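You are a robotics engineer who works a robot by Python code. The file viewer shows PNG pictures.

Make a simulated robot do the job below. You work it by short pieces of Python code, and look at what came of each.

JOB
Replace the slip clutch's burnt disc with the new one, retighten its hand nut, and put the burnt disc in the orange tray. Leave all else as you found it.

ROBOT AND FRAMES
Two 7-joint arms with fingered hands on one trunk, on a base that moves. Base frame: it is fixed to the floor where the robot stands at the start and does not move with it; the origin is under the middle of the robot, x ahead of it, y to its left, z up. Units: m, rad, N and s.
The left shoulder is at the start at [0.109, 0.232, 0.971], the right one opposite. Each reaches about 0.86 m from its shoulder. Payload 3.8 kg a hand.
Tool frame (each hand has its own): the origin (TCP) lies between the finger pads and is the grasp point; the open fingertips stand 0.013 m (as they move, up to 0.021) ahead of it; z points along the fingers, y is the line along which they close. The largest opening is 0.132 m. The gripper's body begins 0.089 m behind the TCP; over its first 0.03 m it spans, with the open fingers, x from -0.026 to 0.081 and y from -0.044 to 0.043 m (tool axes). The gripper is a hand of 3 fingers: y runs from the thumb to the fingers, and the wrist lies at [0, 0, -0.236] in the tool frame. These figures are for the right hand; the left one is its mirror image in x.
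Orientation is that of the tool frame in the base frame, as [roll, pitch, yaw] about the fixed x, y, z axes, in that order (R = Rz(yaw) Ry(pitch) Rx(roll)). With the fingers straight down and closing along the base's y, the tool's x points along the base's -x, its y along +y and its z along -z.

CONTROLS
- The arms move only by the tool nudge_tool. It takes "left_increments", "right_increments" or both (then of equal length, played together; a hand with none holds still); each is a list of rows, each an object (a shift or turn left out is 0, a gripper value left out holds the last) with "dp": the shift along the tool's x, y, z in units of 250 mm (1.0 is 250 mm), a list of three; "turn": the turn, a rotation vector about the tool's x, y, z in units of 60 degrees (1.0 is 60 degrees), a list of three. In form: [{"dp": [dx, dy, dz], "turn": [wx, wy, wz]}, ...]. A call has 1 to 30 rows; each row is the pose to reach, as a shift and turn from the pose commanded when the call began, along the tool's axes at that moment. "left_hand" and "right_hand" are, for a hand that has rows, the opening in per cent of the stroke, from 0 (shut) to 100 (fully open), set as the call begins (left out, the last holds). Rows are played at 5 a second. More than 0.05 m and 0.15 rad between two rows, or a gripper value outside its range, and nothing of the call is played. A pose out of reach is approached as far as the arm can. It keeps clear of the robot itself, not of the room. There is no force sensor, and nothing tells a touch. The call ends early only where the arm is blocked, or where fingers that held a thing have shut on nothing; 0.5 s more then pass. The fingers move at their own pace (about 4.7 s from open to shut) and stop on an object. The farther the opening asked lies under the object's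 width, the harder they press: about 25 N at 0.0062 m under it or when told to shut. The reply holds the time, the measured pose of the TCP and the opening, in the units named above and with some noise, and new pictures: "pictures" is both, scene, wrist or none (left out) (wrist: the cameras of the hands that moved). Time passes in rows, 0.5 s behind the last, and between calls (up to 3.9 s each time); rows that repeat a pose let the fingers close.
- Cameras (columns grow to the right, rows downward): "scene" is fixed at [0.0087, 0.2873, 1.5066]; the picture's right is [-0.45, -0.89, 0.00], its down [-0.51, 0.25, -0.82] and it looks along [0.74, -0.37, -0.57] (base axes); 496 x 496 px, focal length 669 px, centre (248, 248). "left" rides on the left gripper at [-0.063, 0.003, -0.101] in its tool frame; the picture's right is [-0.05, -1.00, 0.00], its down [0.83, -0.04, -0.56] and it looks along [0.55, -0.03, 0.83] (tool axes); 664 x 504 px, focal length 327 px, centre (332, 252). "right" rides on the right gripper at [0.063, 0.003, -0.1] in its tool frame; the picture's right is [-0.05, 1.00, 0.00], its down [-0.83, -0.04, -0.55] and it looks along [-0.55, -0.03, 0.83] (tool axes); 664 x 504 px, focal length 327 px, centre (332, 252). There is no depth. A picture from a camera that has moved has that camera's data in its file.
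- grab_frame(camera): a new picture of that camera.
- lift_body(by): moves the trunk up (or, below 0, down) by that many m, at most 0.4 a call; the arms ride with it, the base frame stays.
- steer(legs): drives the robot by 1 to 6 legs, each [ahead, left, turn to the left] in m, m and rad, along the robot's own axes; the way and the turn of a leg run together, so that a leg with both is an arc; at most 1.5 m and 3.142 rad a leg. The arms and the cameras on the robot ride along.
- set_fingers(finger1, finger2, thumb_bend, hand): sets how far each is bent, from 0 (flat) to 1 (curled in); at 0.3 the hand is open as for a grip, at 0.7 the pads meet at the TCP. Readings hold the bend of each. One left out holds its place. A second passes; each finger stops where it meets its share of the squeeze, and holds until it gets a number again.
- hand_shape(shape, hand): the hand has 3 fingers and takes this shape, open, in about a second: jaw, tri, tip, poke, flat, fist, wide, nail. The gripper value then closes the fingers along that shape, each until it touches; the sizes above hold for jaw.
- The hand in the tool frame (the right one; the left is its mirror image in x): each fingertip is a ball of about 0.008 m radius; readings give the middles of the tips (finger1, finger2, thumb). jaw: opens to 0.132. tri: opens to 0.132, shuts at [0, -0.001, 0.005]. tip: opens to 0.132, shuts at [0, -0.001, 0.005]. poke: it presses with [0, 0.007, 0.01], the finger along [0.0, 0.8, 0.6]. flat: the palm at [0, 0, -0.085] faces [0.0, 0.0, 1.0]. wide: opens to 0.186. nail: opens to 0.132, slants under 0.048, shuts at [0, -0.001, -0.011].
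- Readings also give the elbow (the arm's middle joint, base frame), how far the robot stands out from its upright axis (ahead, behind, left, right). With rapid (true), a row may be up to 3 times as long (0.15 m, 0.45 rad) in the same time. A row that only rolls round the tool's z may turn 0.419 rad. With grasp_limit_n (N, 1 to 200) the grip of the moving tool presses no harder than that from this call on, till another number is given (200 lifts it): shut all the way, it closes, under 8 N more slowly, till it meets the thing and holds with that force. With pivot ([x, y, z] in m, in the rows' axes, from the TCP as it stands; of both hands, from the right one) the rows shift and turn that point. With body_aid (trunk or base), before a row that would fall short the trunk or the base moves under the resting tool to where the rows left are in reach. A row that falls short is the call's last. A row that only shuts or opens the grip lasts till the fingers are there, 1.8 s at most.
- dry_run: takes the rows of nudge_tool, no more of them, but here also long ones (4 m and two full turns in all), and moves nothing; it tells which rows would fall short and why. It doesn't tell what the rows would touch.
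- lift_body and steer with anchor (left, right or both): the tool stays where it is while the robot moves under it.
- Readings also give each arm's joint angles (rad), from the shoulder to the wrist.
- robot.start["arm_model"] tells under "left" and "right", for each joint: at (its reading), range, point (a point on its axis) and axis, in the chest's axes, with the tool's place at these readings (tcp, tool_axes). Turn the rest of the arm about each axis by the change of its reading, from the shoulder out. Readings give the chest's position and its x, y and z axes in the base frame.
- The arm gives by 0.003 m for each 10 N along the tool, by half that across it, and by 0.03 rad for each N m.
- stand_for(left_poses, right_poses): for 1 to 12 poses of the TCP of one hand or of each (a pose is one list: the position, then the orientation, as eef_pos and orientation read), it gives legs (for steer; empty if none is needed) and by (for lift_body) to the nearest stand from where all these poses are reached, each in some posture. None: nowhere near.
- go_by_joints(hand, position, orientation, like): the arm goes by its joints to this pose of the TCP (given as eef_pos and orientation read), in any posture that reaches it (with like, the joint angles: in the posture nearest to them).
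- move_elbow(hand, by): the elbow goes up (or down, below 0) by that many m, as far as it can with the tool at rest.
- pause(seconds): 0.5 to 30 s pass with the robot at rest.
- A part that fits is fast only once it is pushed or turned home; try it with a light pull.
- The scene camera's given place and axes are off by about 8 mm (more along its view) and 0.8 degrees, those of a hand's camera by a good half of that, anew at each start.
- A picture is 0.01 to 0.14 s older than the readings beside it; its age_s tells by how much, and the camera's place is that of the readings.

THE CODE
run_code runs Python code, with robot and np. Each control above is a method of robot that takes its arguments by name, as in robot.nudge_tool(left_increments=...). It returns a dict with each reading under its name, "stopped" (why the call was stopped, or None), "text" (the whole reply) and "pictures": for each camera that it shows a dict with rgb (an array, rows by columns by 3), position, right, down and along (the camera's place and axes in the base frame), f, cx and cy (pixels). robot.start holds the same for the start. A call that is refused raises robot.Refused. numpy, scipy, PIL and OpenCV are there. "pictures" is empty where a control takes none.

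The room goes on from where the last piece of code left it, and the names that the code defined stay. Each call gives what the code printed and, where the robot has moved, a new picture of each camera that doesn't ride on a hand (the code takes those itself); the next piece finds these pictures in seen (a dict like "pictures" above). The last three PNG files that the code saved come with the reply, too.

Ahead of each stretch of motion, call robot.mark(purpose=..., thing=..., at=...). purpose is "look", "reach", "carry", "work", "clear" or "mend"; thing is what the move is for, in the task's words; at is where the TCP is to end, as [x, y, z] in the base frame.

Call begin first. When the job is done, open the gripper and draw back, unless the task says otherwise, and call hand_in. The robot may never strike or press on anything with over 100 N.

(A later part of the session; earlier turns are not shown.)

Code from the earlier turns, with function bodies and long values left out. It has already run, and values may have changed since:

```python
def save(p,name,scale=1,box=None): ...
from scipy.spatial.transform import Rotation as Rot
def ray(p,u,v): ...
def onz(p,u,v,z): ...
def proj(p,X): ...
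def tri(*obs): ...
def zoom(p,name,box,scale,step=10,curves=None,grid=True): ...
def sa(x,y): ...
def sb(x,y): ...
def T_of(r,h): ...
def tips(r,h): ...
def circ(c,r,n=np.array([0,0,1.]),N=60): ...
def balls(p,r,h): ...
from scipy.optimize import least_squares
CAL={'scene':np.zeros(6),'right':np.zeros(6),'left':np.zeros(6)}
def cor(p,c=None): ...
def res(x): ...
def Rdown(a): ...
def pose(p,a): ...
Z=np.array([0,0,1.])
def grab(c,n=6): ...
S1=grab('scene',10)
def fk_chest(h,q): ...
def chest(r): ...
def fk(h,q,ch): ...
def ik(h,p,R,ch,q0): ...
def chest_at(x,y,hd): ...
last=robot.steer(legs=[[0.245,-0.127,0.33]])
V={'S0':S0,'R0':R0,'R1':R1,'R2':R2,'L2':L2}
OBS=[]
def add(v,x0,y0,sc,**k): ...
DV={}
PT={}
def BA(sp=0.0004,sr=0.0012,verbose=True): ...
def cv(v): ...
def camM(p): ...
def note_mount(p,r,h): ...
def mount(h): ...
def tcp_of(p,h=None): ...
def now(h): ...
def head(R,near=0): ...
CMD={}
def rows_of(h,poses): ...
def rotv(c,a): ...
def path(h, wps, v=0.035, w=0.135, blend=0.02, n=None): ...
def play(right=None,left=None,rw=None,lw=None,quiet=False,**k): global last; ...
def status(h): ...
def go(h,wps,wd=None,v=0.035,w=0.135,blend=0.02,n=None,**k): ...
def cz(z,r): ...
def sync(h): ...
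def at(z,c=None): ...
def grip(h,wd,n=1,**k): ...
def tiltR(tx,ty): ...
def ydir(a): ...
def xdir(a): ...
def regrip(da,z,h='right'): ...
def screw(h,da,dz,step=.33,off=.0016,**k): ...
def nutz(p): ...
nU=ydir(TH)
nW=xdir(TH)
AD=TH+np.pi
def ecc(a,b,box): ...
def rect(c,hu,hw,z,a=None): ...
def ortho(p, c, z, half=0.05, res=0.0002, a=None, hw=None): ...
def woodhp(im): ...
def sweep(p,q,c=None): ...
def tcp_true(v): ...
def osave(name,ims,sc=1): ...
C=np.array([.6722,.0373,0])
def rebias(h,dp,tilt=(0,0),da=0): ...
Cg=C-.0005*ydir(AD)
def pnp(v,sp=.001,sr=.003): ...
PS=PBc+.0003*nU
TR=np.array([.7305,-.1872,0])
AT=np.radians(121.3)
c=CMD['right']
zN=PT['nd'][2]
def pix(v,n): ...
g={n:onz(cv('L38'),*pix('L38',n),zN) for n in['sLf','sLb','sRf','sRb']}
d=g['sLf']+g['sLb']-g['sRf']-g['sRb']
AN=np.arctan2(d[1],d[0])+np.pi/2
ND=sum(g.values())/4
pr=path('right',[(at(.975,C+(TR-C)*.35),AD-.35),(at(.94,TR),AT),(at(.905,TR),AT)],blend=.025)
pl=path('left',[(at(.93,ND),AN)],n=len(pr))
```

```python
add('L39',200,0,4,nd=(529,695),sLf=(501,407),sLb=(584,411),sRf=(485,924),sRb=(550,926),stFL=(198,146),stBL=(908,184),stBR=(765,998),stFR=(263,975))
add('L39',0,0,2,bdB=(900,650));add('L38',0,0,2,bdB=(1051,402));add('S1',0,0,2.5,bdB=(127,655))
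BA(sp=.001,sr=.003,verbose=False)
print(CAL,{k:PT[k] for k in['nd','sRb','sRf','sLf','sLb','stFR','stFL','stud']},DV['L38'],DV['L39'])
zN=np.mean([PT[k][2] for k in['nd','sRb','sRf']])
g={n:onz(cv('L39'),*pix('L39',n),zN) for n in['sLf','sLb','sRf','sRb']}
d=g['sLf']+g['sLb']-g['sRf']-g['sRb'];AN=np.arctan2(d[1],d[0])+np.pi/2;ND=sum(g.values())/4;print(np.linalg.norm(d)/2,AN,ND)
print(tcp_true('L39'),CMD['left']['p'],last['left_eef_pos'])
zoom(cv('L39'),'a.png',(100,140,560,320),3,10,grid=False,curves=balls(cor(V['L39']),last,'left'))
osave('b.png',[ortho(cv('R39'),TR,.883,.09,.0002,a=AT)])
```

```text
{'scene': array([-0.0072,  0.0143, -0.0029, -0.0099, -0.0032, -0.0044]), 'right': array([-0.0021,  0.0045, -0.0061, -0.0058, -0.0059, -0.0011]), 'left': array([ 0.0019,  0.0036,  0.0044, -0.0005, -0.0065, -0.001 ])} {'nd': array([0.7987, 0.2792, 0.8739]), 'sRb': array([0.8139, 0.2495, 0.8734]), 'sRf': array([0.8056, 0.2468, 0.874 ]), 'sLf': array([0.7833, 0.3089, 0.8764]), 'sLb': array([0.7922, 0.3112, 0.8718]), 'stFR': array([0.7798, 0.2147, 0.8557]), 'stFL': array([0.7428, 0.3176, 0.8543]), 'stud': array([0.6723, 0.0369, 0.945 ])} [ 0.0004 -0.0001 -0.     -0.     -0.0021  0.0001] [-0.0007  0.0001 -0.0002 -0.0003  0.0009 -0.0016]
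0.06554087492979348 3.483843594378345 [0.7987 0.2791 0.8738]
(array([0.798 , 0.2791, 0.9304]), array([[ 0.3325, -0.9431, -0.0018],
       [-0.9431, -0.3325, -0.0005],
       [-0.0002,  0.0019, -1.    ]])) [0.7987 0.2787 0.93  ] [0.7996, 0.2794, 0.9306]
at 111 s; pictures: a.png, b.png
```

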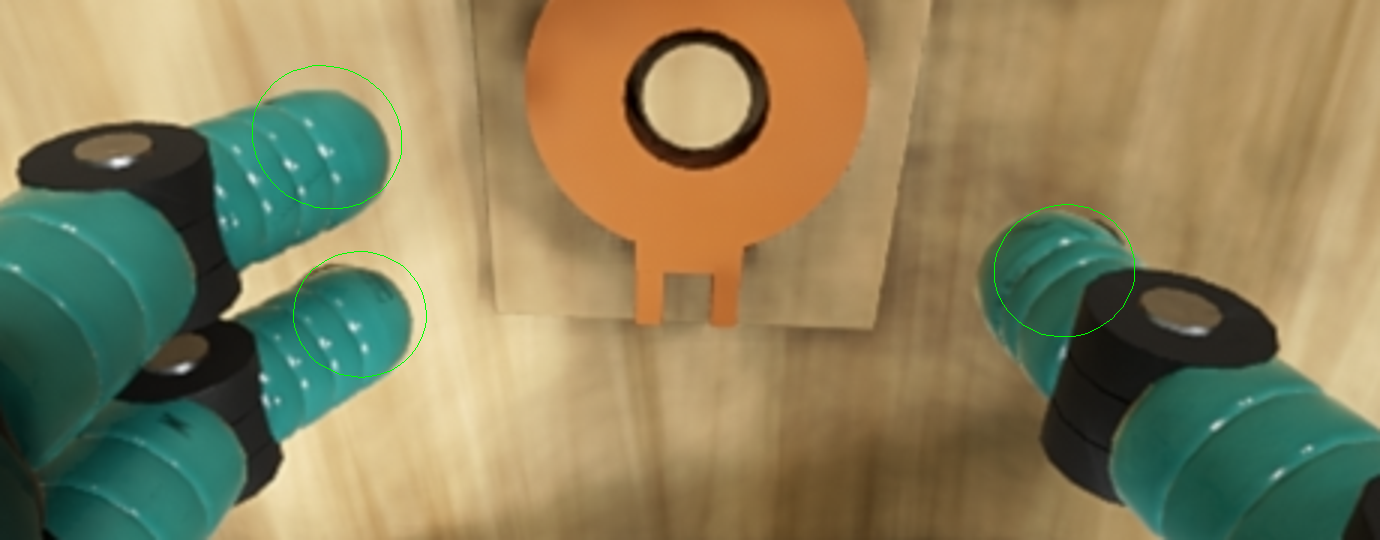

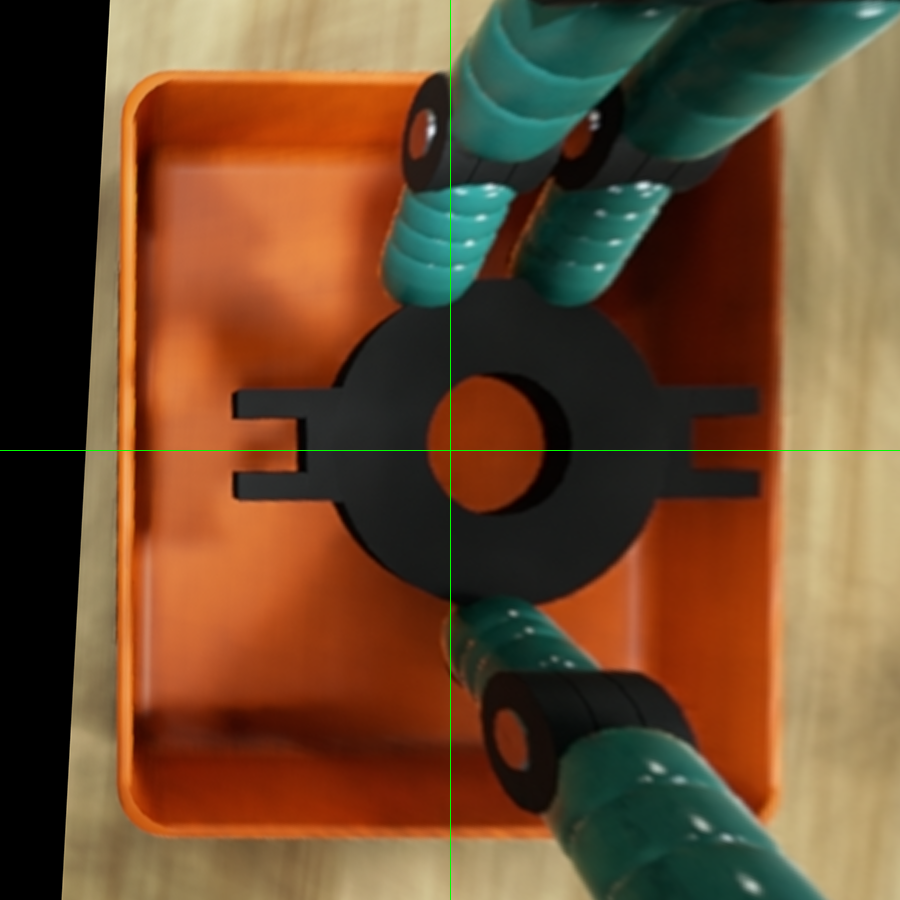

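```python
NDg=ND-.0017*ydir(AN)
robot.mark(purpose='carry',thing='burnt disc into the orange tray (left hand reaches the new disc)',at=list(at(.869,TR)))
pl=path('left',[(at(.8752,NDg),AN)],v=.014)
pr=path('right',[(at(.8685,TR-.001*ydir(AT)),AT)],n=len(pl))
play(right=pr,left=pl,lw=.067)
V['L40']=grab('left');V['R40']=grab('right',3)
zoom(cv('L40'),'b.png',(180,50,480,350),3,10,grid=False);save(V['R40'],'a.png',1.5)
```

```text
right t=112.2 p=[ 0.7298 -0.1884  0.87  ] err(mm)=[-1.2 -0.4  1.5] a=2.1200 da=0.0029 tilt=[-0.0017 -0.0061] w=0.0481 q=[ 1.83  1.47 -1.52  2.18  1.64 -1.31 -0.68]
   tips=[[0.0116, 0.0308, 0.0051], [-0.0114, 0.0321, 0.0049], [-0.0009, -0.0342, 0.003]]
left t=112.2 p=[0.8005 0.2792 0.876 ] err(mm)=[ 0.2 -0.5  0.8] a=3.4878 da=0.0040 tilt=[-0.001  -0.0003] w=0.0668 q=[ 2.    0.8  -1.69  1.09 -1.26  1.35  0.67]
   tips=[[-0.0124, 0.0415, 0.0055], [0.0117, 0.0417, 0.0056], [-0.0002, -0.0416, 0.0047]]
at 112 s; pictures: scene, b.png, a.png
```

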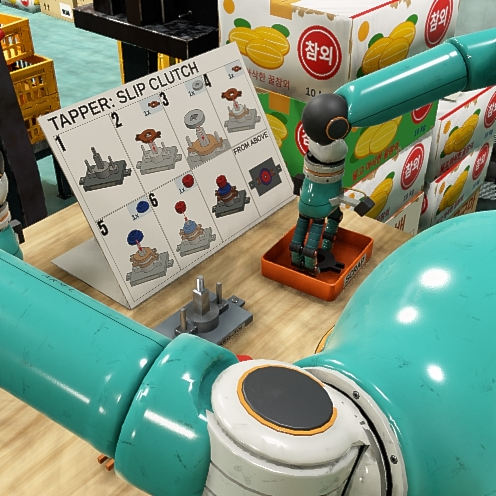

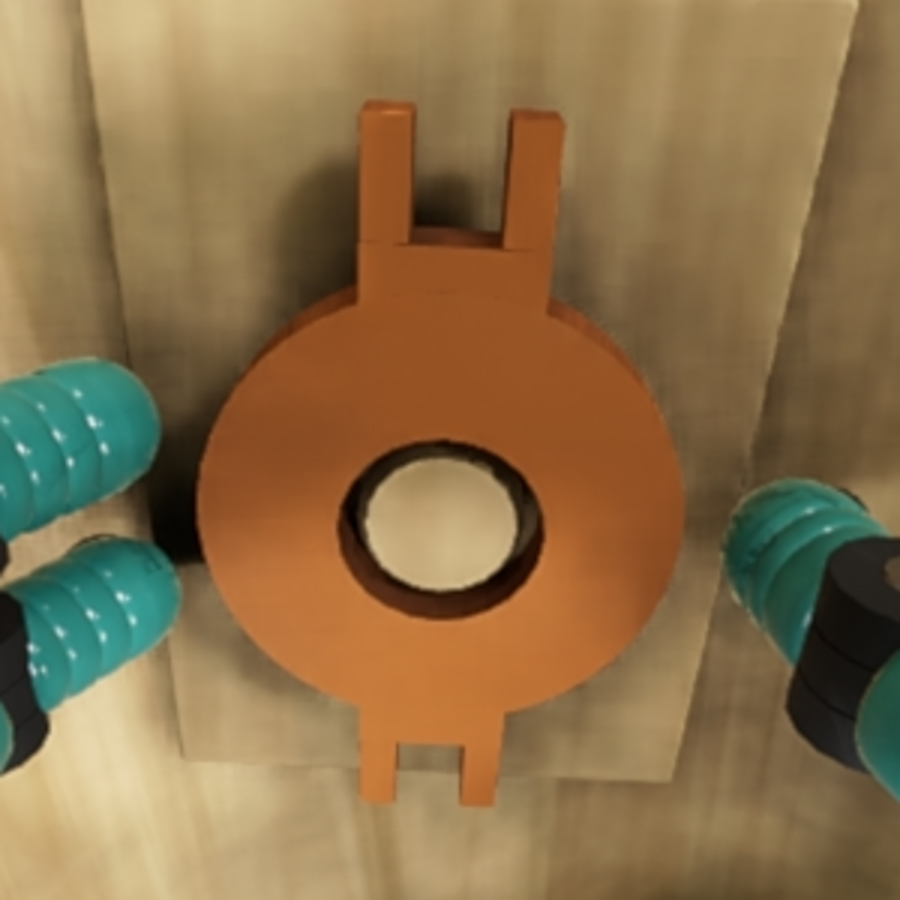

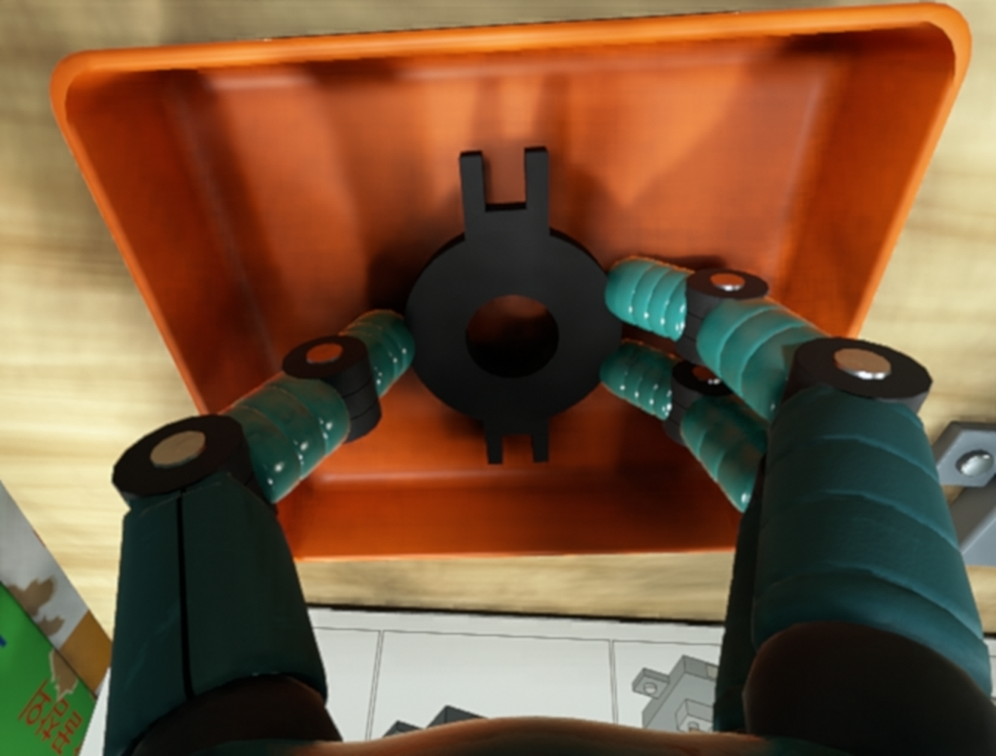

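```python
hold=lambda h:[(CMD[h]['p'],CMD[h]['a'])]
play(right=hold('right'),left=hold('left'),rw=.062,lw=0.0,grasp_limit_n=12)
V['L41']=grab('left');V['R41']=grab('right',3)
assert .044<last['left_width']<.055
robot.mark(purpose='carry',thing='new disc onto the clutch',at=list(at(.895)))
CL=C-.0012*ydir(AD)
pl=path('left',[(at(.925,NDg),AN),(at(.972,C+.045*nU+.14*nW),AD),(at(.972,CL),AD),(at(.962,CL),AD)],v=.03,blend=.025)
RW=TR-.02*nU
pr=path('right',[(at(.935,CMD['right']['p']),AT),(at(.985,RW),AD)],n=len(pl),blend=.015)
play(right=pr,left=pl)
V['L42']=grab('left');V['R42']=grab('right');V['S42']=grab('scene')
zoom(cv('L42'),'a.png',(180,0,480,350),3.6,10,grid=False);save(V['R42'],'b.png',2)
zoom(cv('S42'),'c.png',(160,225,245,345),8,10,grid=False)
```

```text
right t=113.7 p=[ 0.7302 -0.1887  0.87  ] err(mm)=[-0.8 -0.6  1.5] a=2.1195 da=0.0024 tilt=[-0.001  -0.0055] w=0.0613 q=[ 1.83  1.47 -1.52  2.18  1.64 -1.31 -0.68]
   tips=[[0.0123, 0.0391, 0.0044], [-0.0118, 0.0382, 0.0048], [0.0002, -0.0408, 0.0044]]
left t=113.7 p=[0.8005 0.2792 0.8762] err(mm)=[ 0.2 -0.5  1. ] a=3.4878 da=0.0040 tilt=[-0.0007 -0.0002] w=0.0484 q=[ 2.01  0.8  -1.69  1.09 -1.26  1.35  0.67]
   tips=[[-0.0118, 0.0323, 0.005], [0.0116, 0.0322, 0.0058], [0.0, -0.0321, 0.0046]]
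right t=117.0 p=[ 0.7117 -0.1949  0.9875] err(mm)=[-0.6  0.6  2.5] a=3.5661 da=-0.0022 tilt=[ 0.0029 -0.0047] w=0.0613 q=[ 2.    1.57 -1.32  2.21  1.9  -1.56 -2.14]
   tips=[[0.0123, 0.0391, 0.0044], [-0.0118, 0.0382, 0.0048], [0.0002, -0.0408, 0.0044]]
left t=117.0 p=[0.6735 0.038  0.963 ] err(mm)=[0.2 0.2 1. ] a=3.5725 da=0.0042 tilt=[-0.0012 -0.0047] w=0.048 q=[ 2.33  0.7  -1.63  1.75 -1.17  1.32  1.54]
   tips=[[-0.0118, 0.0323, 0.005], [0.0116, 0.0322, 0.0058], [0.0, -0.0321, 0.0046]]
at 117 s; pictures: scene, a.png, b.png, c.png
```

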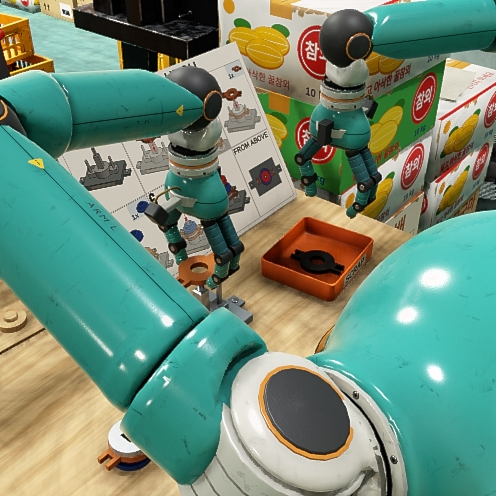

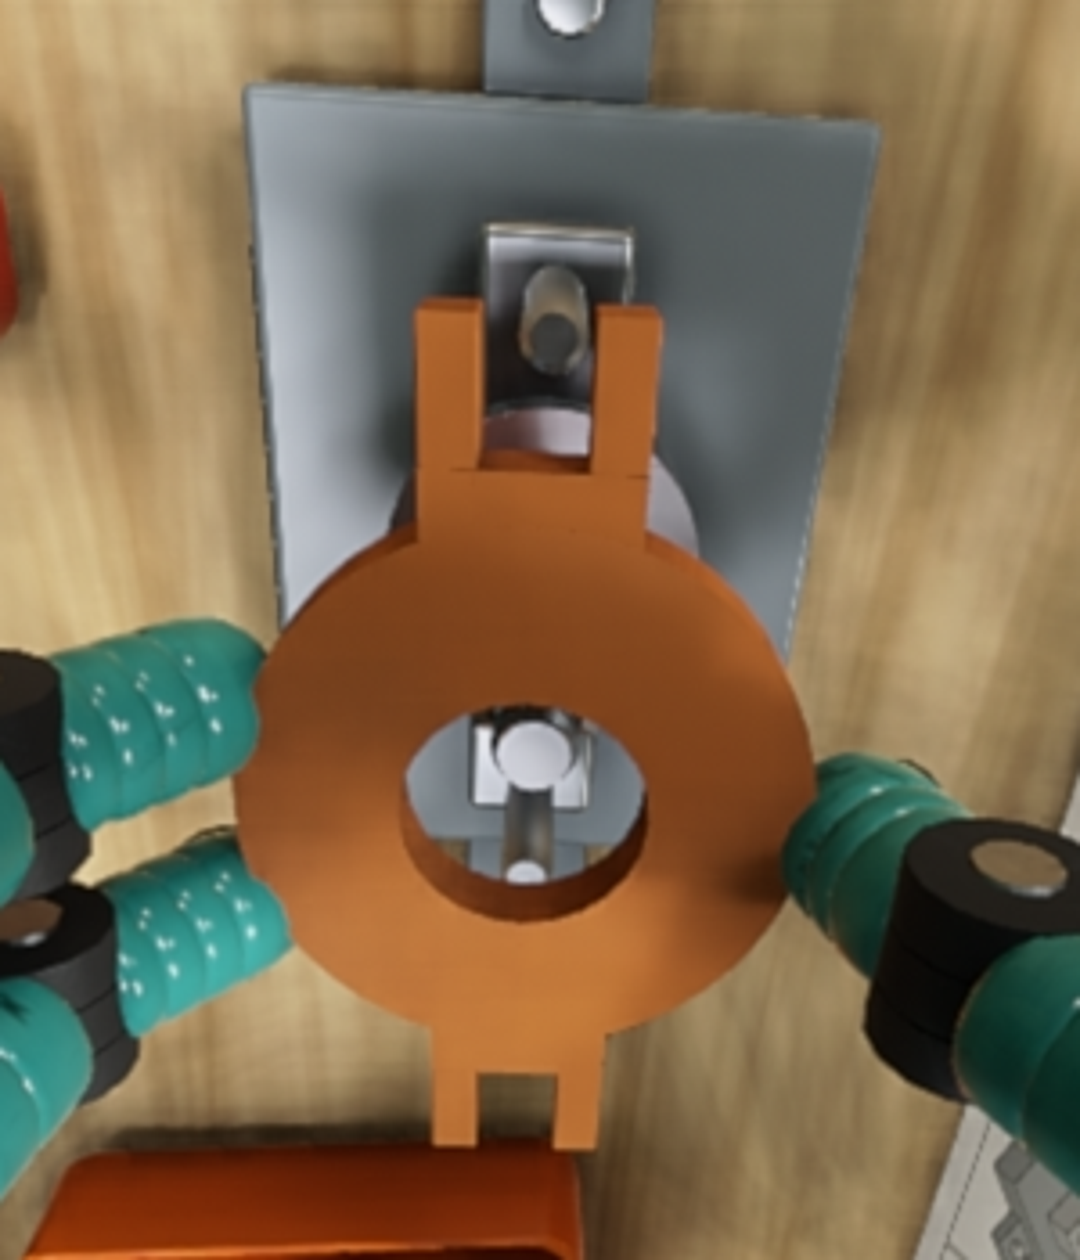

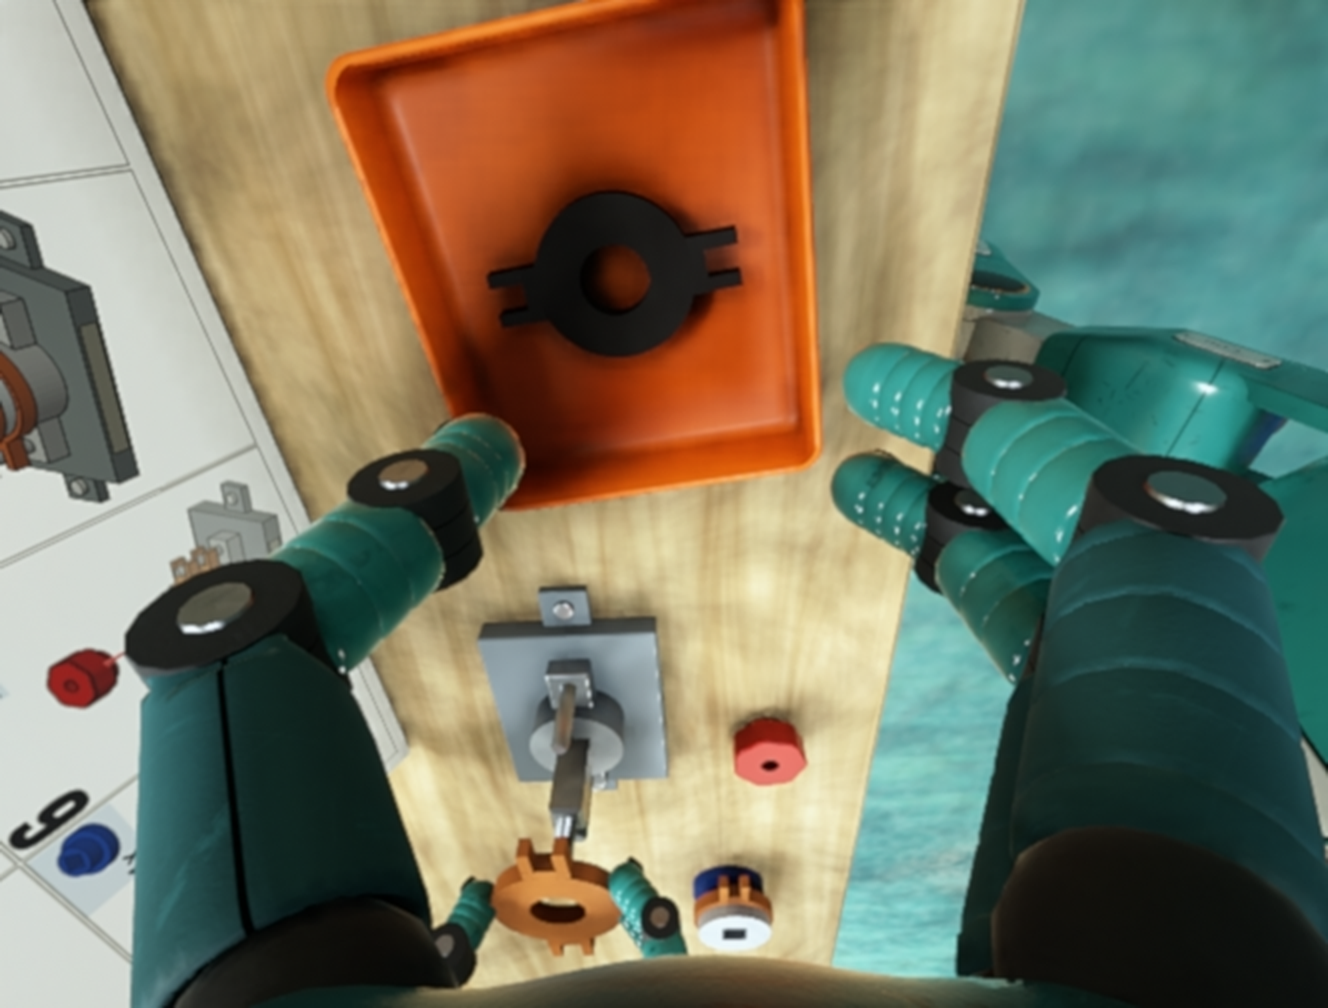

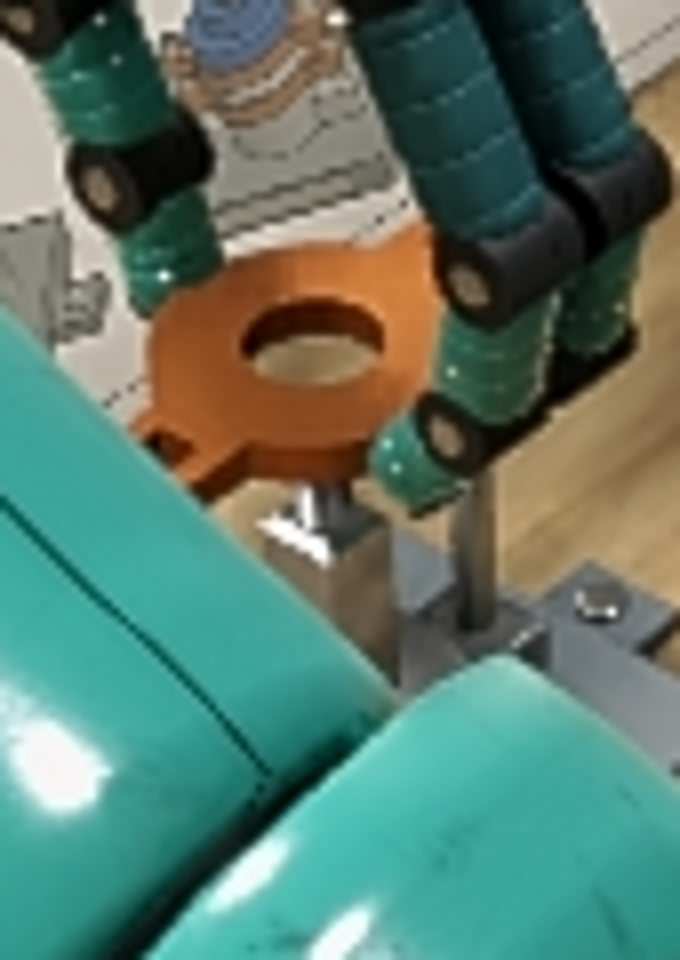

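```python
add('L42',180,0,3.6,FL=(243,93),BL=(881,130),pinL=(551,343),stud=(533,757),pinR=(525,875));pnp('L42')
def uw(X): d=np.array(X)-C;return np.array([d@nU,d@nW,X[2]])*1e3
def fitpart(obs,z0,tilt_sd=.02):
    # obs: (view,(u,w,dz) mm in the part's top-face frame,(px,py)); part axes u,w about along the clutch's
    def f(x):
        Rm=Rot.from_rotvec([x[4],x[5],0]).as_matrix()@Rot.from_euler('z',x[3]).as_matrix();o=[]
        for v,q,uv in obs:
            l=Rm@np.array(q)*1e-3+x[:3];o+=list((proj(cv(v),C+l[0]*nU+l[1]*nW+l[2]*Z)-uv)/.35)
        return np.r_[o,x[4:6]/tilt_sd,(x[2]-z0)/.002]
    s=least_squares(f,[0,0,z0,0,0,0],x_scale=.001);x=s.x
    print(f'part u={x[0]*1e3:.2f} w={x[1]*1e3:.2f} z={x[2]:.4f} yaw={np.degrees(x[3]):.2f} tilt={np.degrees(x[4:6]).round(2)} res',(s.fun[:-3]*.35).round(1));return x
def ob(v,x0,y0,sc,*l): return [(v,q,np.array([x0+p[0]/sc,y0+p[1]/sc])) for q,p in l]
print([uw(PT[k]).round(2) for k in['stud','pinL','pinR','hole']])
o=ob('L42',180,0,3.6,((-4.35,32.7,0),(477,468)),((4.35,32.7,0),(591,474)),((-4.35,-32.7,0),(479,1072)),((4.35,-32.7,0),(557,1075)),((-9.35,43.7,0),(415,312)),((9.35,43.7,0),(663,322)),((-9.35,-43.7,0),(433,1146)),((9.35,-43.7,0),(598,1150)))
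fitpart(o,.9605)
x=fitpart(o+ob('S42',160,225,8,((0,0,0),(312,342))),.9605)
osave('a.png',[ortho(cv('L42'),C,x[2],.035,.0001,hw=.05)])
zoom(cv('R42'),'b.png',(215,285,415,485),6,10,grid=False)
```

```text
L42 tcp [0.6727 0.038  0.9627] tilt [-0.0024 -0.0061] da 0.0006 res [ 0.6 -0.4 -1.   0.2  0.5 -0.5 -0.4  0.3  0.3  0.4]
[array([ -0.07,  -0.37, 945.  ]), array([  0.1 ,  36.83, 911.68]), array([ -0.03, -37.07, 911.84]), array([  0.22,  -0.11, 948.08])]
part u=-0.43 w=2.44 z=0.9642 yaw=0.86 tilt=[0.41 0.21] res [ 0.9 -0.1 -0.6 -0.6 -0.1  0.8 -0.1  0.6 -0.3  0.2  0.1  0.2  0.7 -0.7 -0.6 -0.4]
part u=-0.43 w=2.34 z=0.9638 yaw=0.86 tilt=[0.06 0.2 ] res [ 1.  -0.2 -0.7 -0.7 -0.1  0.7 -0.1  0.5 -0.1  0.3 -0.1  0.3  0.7 -0.7 -0.7 -0.4 -0.2 -1. ]
at 117 s; pictures: a.png, b.png
```

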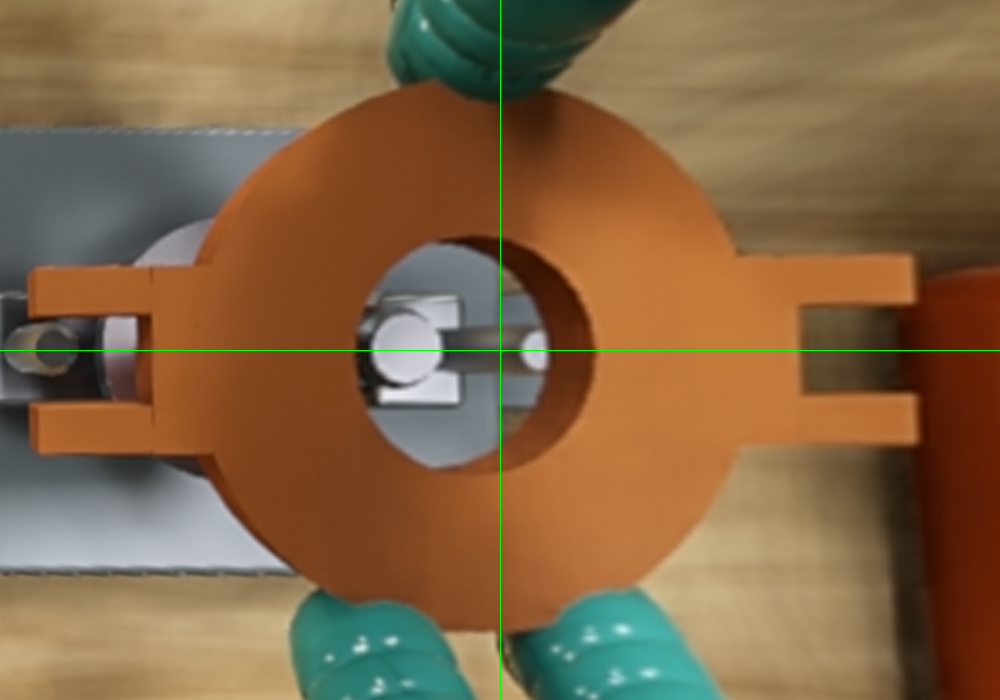

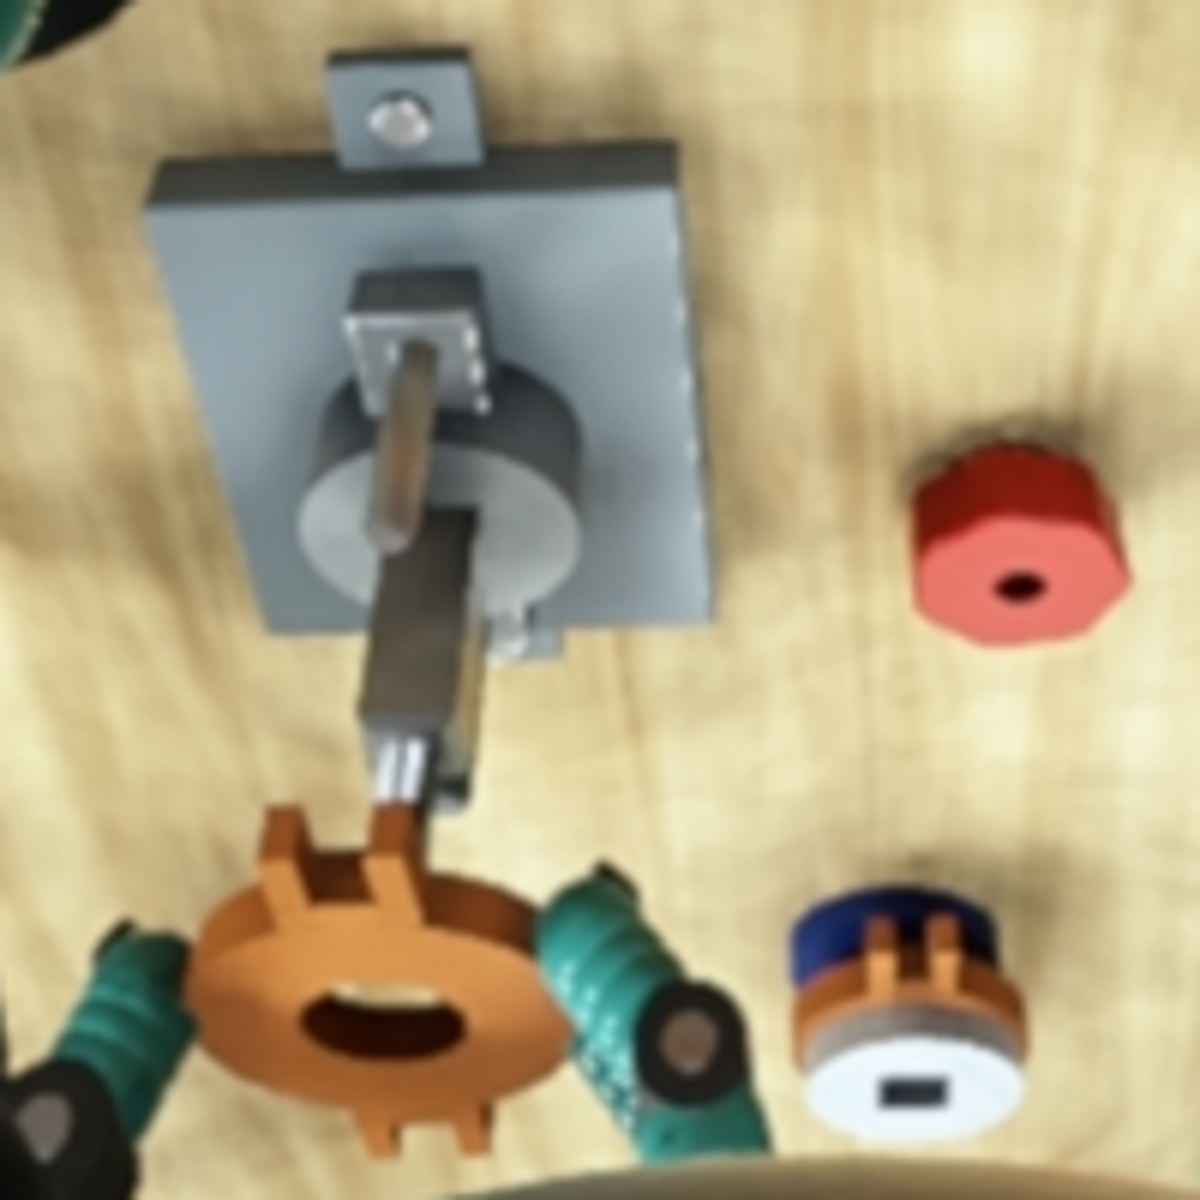

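```python
add('R42',215,285,6,FR=(675,187),BR=(145,210),FL=(714,625),BL=(268,635),boltR=(400,120),pinR=(386,538));pnp('R42')
o2=ob('R42',215,285,6,((0,0,0),(384,1022)),((4.35,-32.7,0),(306,905)),((-4.35,-32.7,0),(382,903)),((9.35,43.7,0),(372,1158)),((-9.35,43.7,0),(491,1155)),((9.35,-43.7,0),(260,857)),((-9.35,-43.7,0),(404,853)))
x=fitpart(o+o2+ob('S42',160,225,8,((0,0,0),(312,342))),.9625)
print(uw(tri((cv('R42'),215+384/6,285+1022/6),(cv('S42'),160+312/8,225+342/8))[0]))
zoom(cv('L41'),'b.png',(180,50,480,350),3,10,grid=False)
```

```text
R42 tcp [ 0.7111 -0.1951  0.9875] tilt [ 0.0033 -0.0063] da -0.0004 res [ 0.3  0.7 -0.8  0.  -0.  -0.4  0.2  0.1  0.1 -0.   0.2 -0.4]
part u=-0.56 w=1.91 z=0.9624 yaw=0.77 tilt=[-0.86  0.19] res [ 1.1 -0.4 -1.2 -0.9 -0.4  0.1 -0.6 -0.1  0.5  0.9 -1.   0.9  0.4 -1.1 -1.3 -0.8 -0.5  0.1  0.3  0.1 -1.4  0.1 -0.9  0.1 -0.5  0.2 -1.2  1.  -1.
  1.   0.1 -0.2]
[ -0.8467   2.2871 962.3116]
at 117 s; pictures: b.png
```

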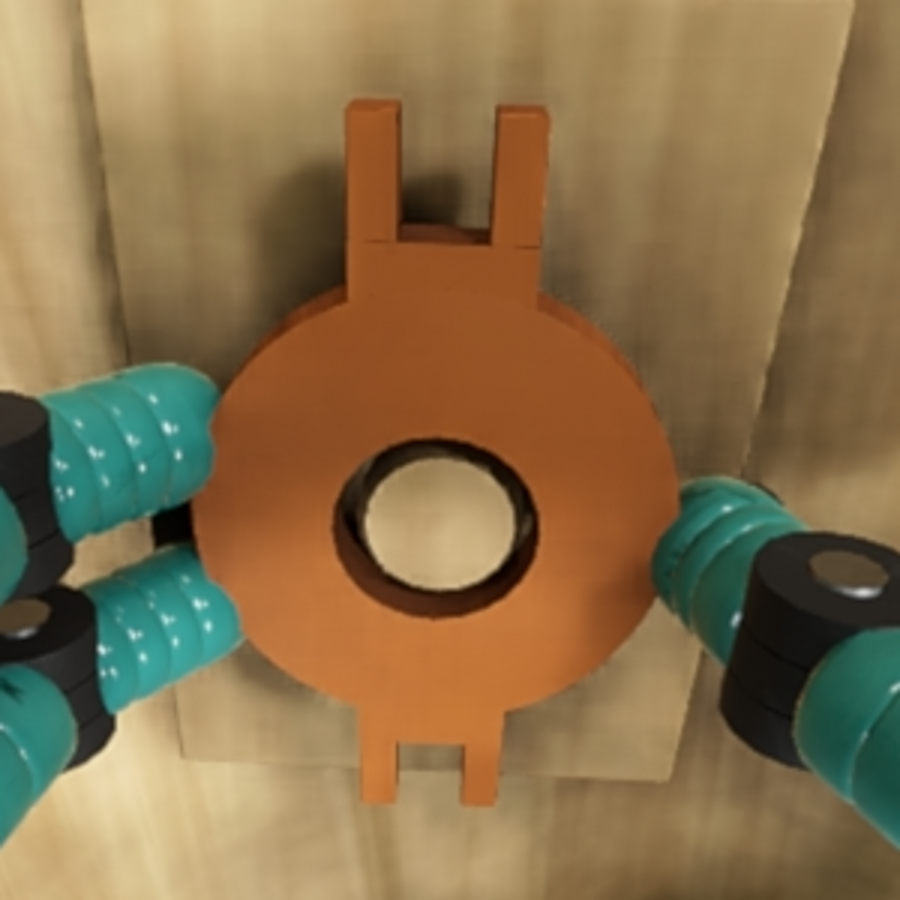

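```python
def shift(h,du,dw,z,dyaw=0,**k):
    c=CMD[h];return go(h,[(at(z,c['p']+(du*nU+dw*nW)*1e-3),c['a']+np.radians(dyaw))],**k)
shift('left',.55,-2.15,.9355,-.8,v=.01)
V['L43']=grab('left');V['R43']=grab('right');V['S43']=grab('scene')
zoom(cv('L43'),'a.png',(180,0,480,350),3.6,10,grid=False);zoom(cv('R43'),'b.png',(215,285,415,485),6,10,grid=False)
zoom(cv('S43'),'c.png',(160,225,245,345),8,10,grid=False)
```

```text
left t=118.3 p=[0.674  0.0342 0.9347] err(mm)=[-0.7 -1.9 -0.8] a=3.5539 da=-0.0005 tilt=[-0.     -0.0029] w=0.048 q=[ 2.28  0.68 -1.66  1.75 -1.22  1.28  1.54]
   tips=[[-0.0118, 0.0323, 0.005], [0.0116, 0.0322, 0.0058], [0.0, -0.0321, 0.0046]]
at 118 s; pictures: scene, a.png, b.png, c.png
```

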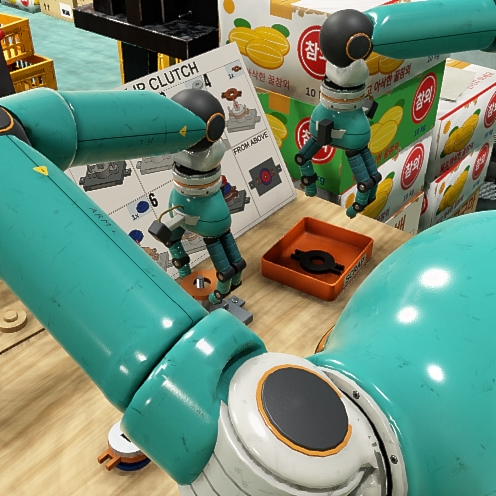

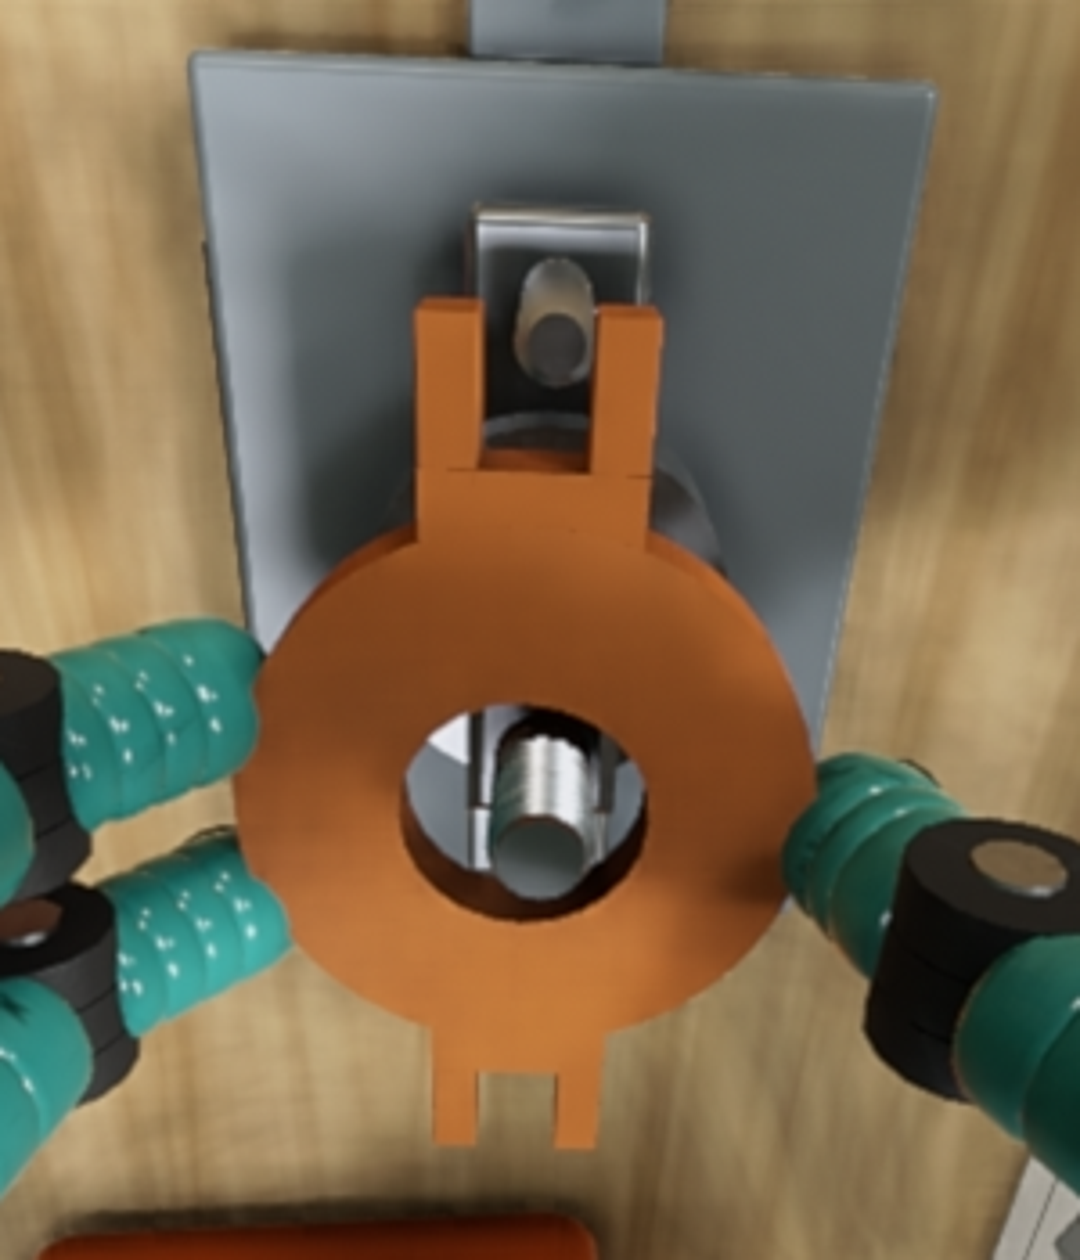

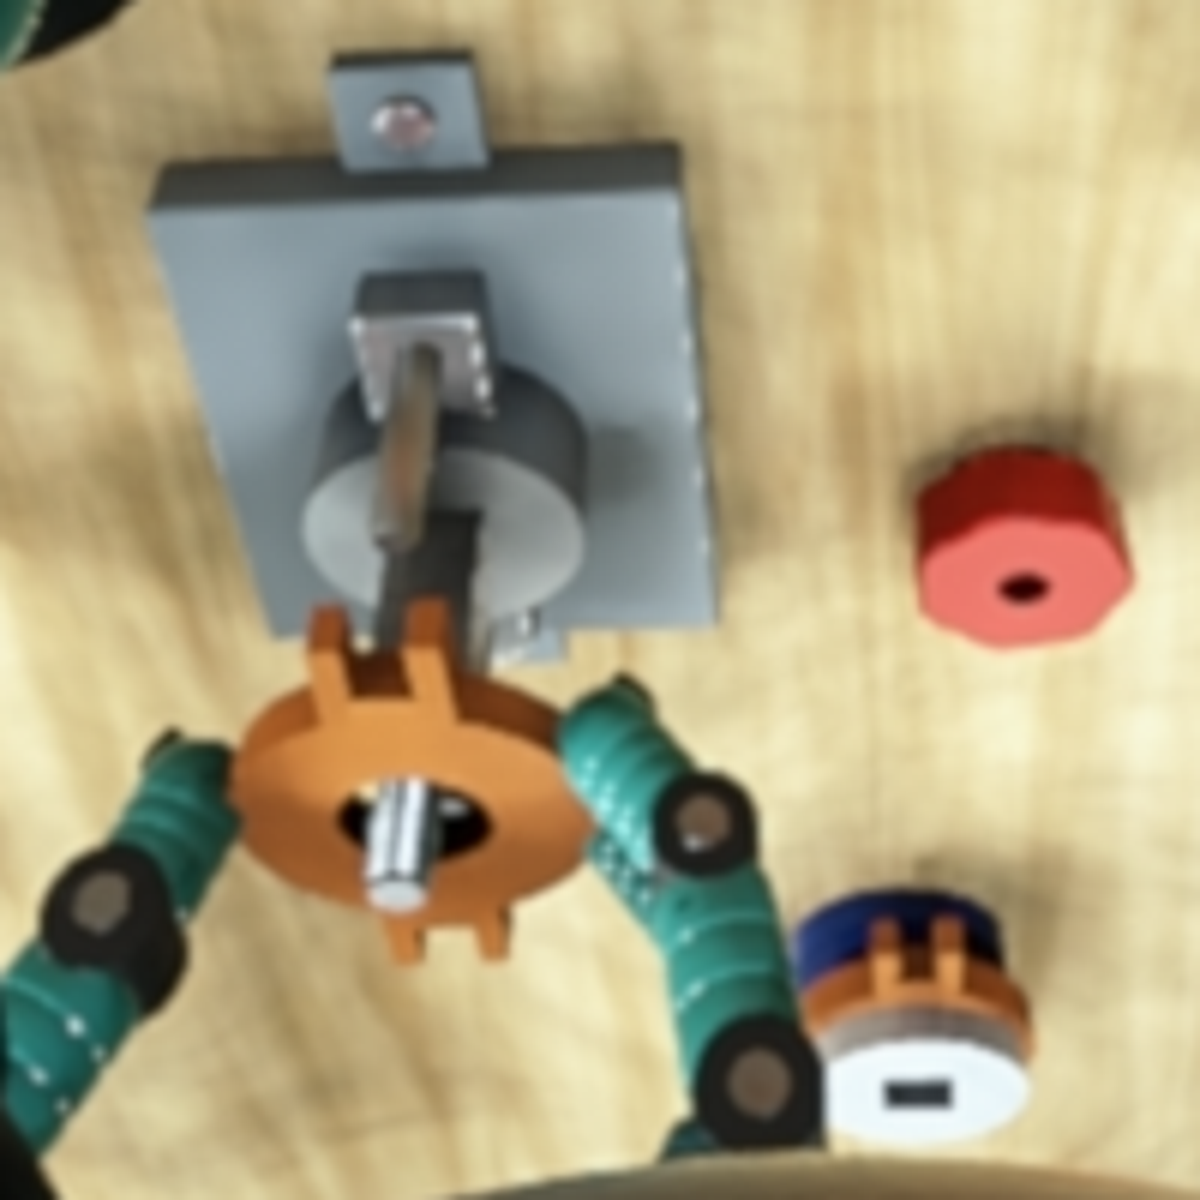

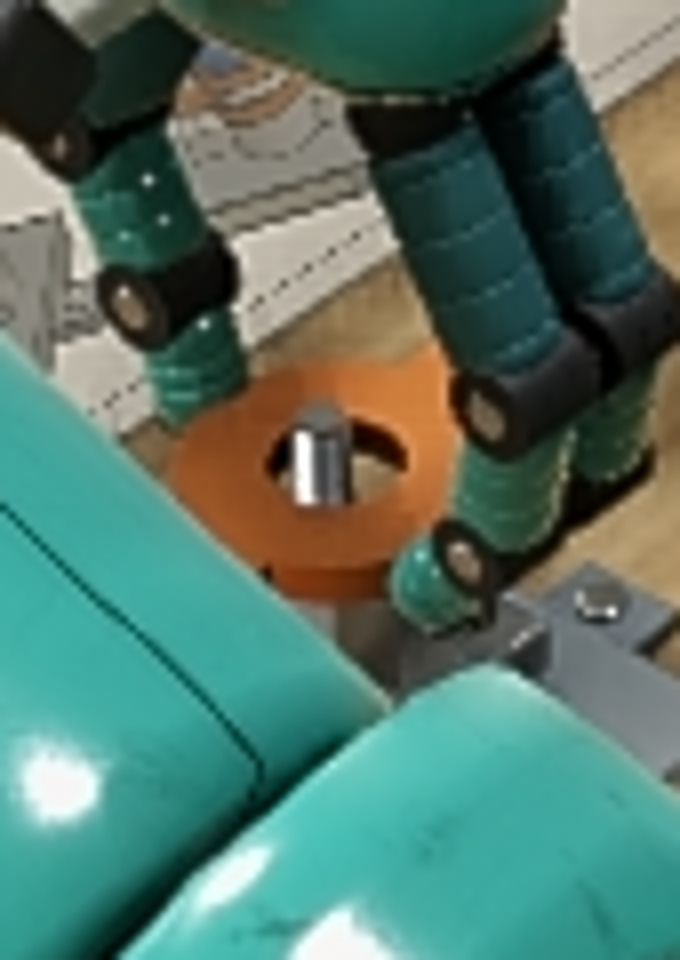

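```python
add('L43',180,0,3.6,FL=(189,61),BL=(939,94),pinL=(554,347),stud=(540,855));pnp('L43')
add('R43',215,285,6,FR=(679,189),BR=(149,213),FL=(719,627),BL=(273,638),boltR=(404,123),pinR=(390,541),stud=(397,895));pnp('R43')
o3=[('L43',q,uv) for v,q,uv in o]+ob('R43',215,285,6,((0,0,0),(415,822)),((4.35,-32.7,0),(348,699)),((-4.35,-32.7,0),(418,696)),((9.35,43.7,0),(392,965)),((-9.35,43.7,0),(510,958)),((9.35,-43.7,0),(306,651)),((-9.35,-43.7,0),(443,644)))+ob('S43',160,225,8,((0,0,0),(337,463)))
x=fitpart(o3,.935)
```

```text
L43 tcp [0.6734 0.0343 0.9355] tilt [-0.0031 -0.0007] da -0.0151 res [ 0.8 -0.2 -1.3 -0.5  0.9 -0.5 -0.5  1. ]
R43 tcp [ 0.7112 -0.1949  0.9868] tilt [ 0.0037 -0.0063] da -0.0028 res [ 0.4  0.8 -0.8  0.1  0.  -0.2  0.1  0.1  0.1 -0.   0.3 -0.2  0.  -0.4]
part u=-1.53 w=-1.82 z=0.9352 yaw=-0.08 tilt=[-0.7  -0.44] res [ 1.2 -0.5 -1.  -0.9 -0.2  0.2 -0.4  0.2  0.7  0.8 -0.8  0.8  0.6 -1.  -1.  -0.4 -0.1 -0.2  0.5 -0.1 -0.9  0.   0.4  0.1 -0.2  0.7 -0.5  0.6 -0.9
  0.9  0.2 -0.3]
at 118 s; pictures: none, as the robot has not moved
```

```python
c=CMD['left'];pc=c['p']+(1.3*nU+1.3*nW)*1e-3
play(left=[(at(.9345,pc),c['a']),(at(.933,pc),c['a']),(at(.931,pc),c['a']),(at(.9288,pc),c['a'])])
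V['L44']=grab('left');V['R44']=grab('right');V['S44']=grab('scene')
zoom(cv('L44'),'a.png',(180,0,480,350),3.6,10,grid=False);zoom(cv('R44'),'b.png',(215,285,415,485),6,10,grid=False)
```

```text
left t=119.6 p=[0.6755 0.0364 0.9291] err(mm)=[ 0.2 -1.3  0.3] a=3.5545 da=0.0001 tilt=[ 0.0008 -0.004 ] w=0.048 q=[ 2.27  0.68 -1.66  1.76 -1.23  1.27  1.54]
   tips=[[-0.0118, 0.0323, 0.005], [0.0116, 0.0322, 0.0058], [0.0, -0.0321, 0.0046]]
at 120 s; pictures: scene, a.png, b.png
```

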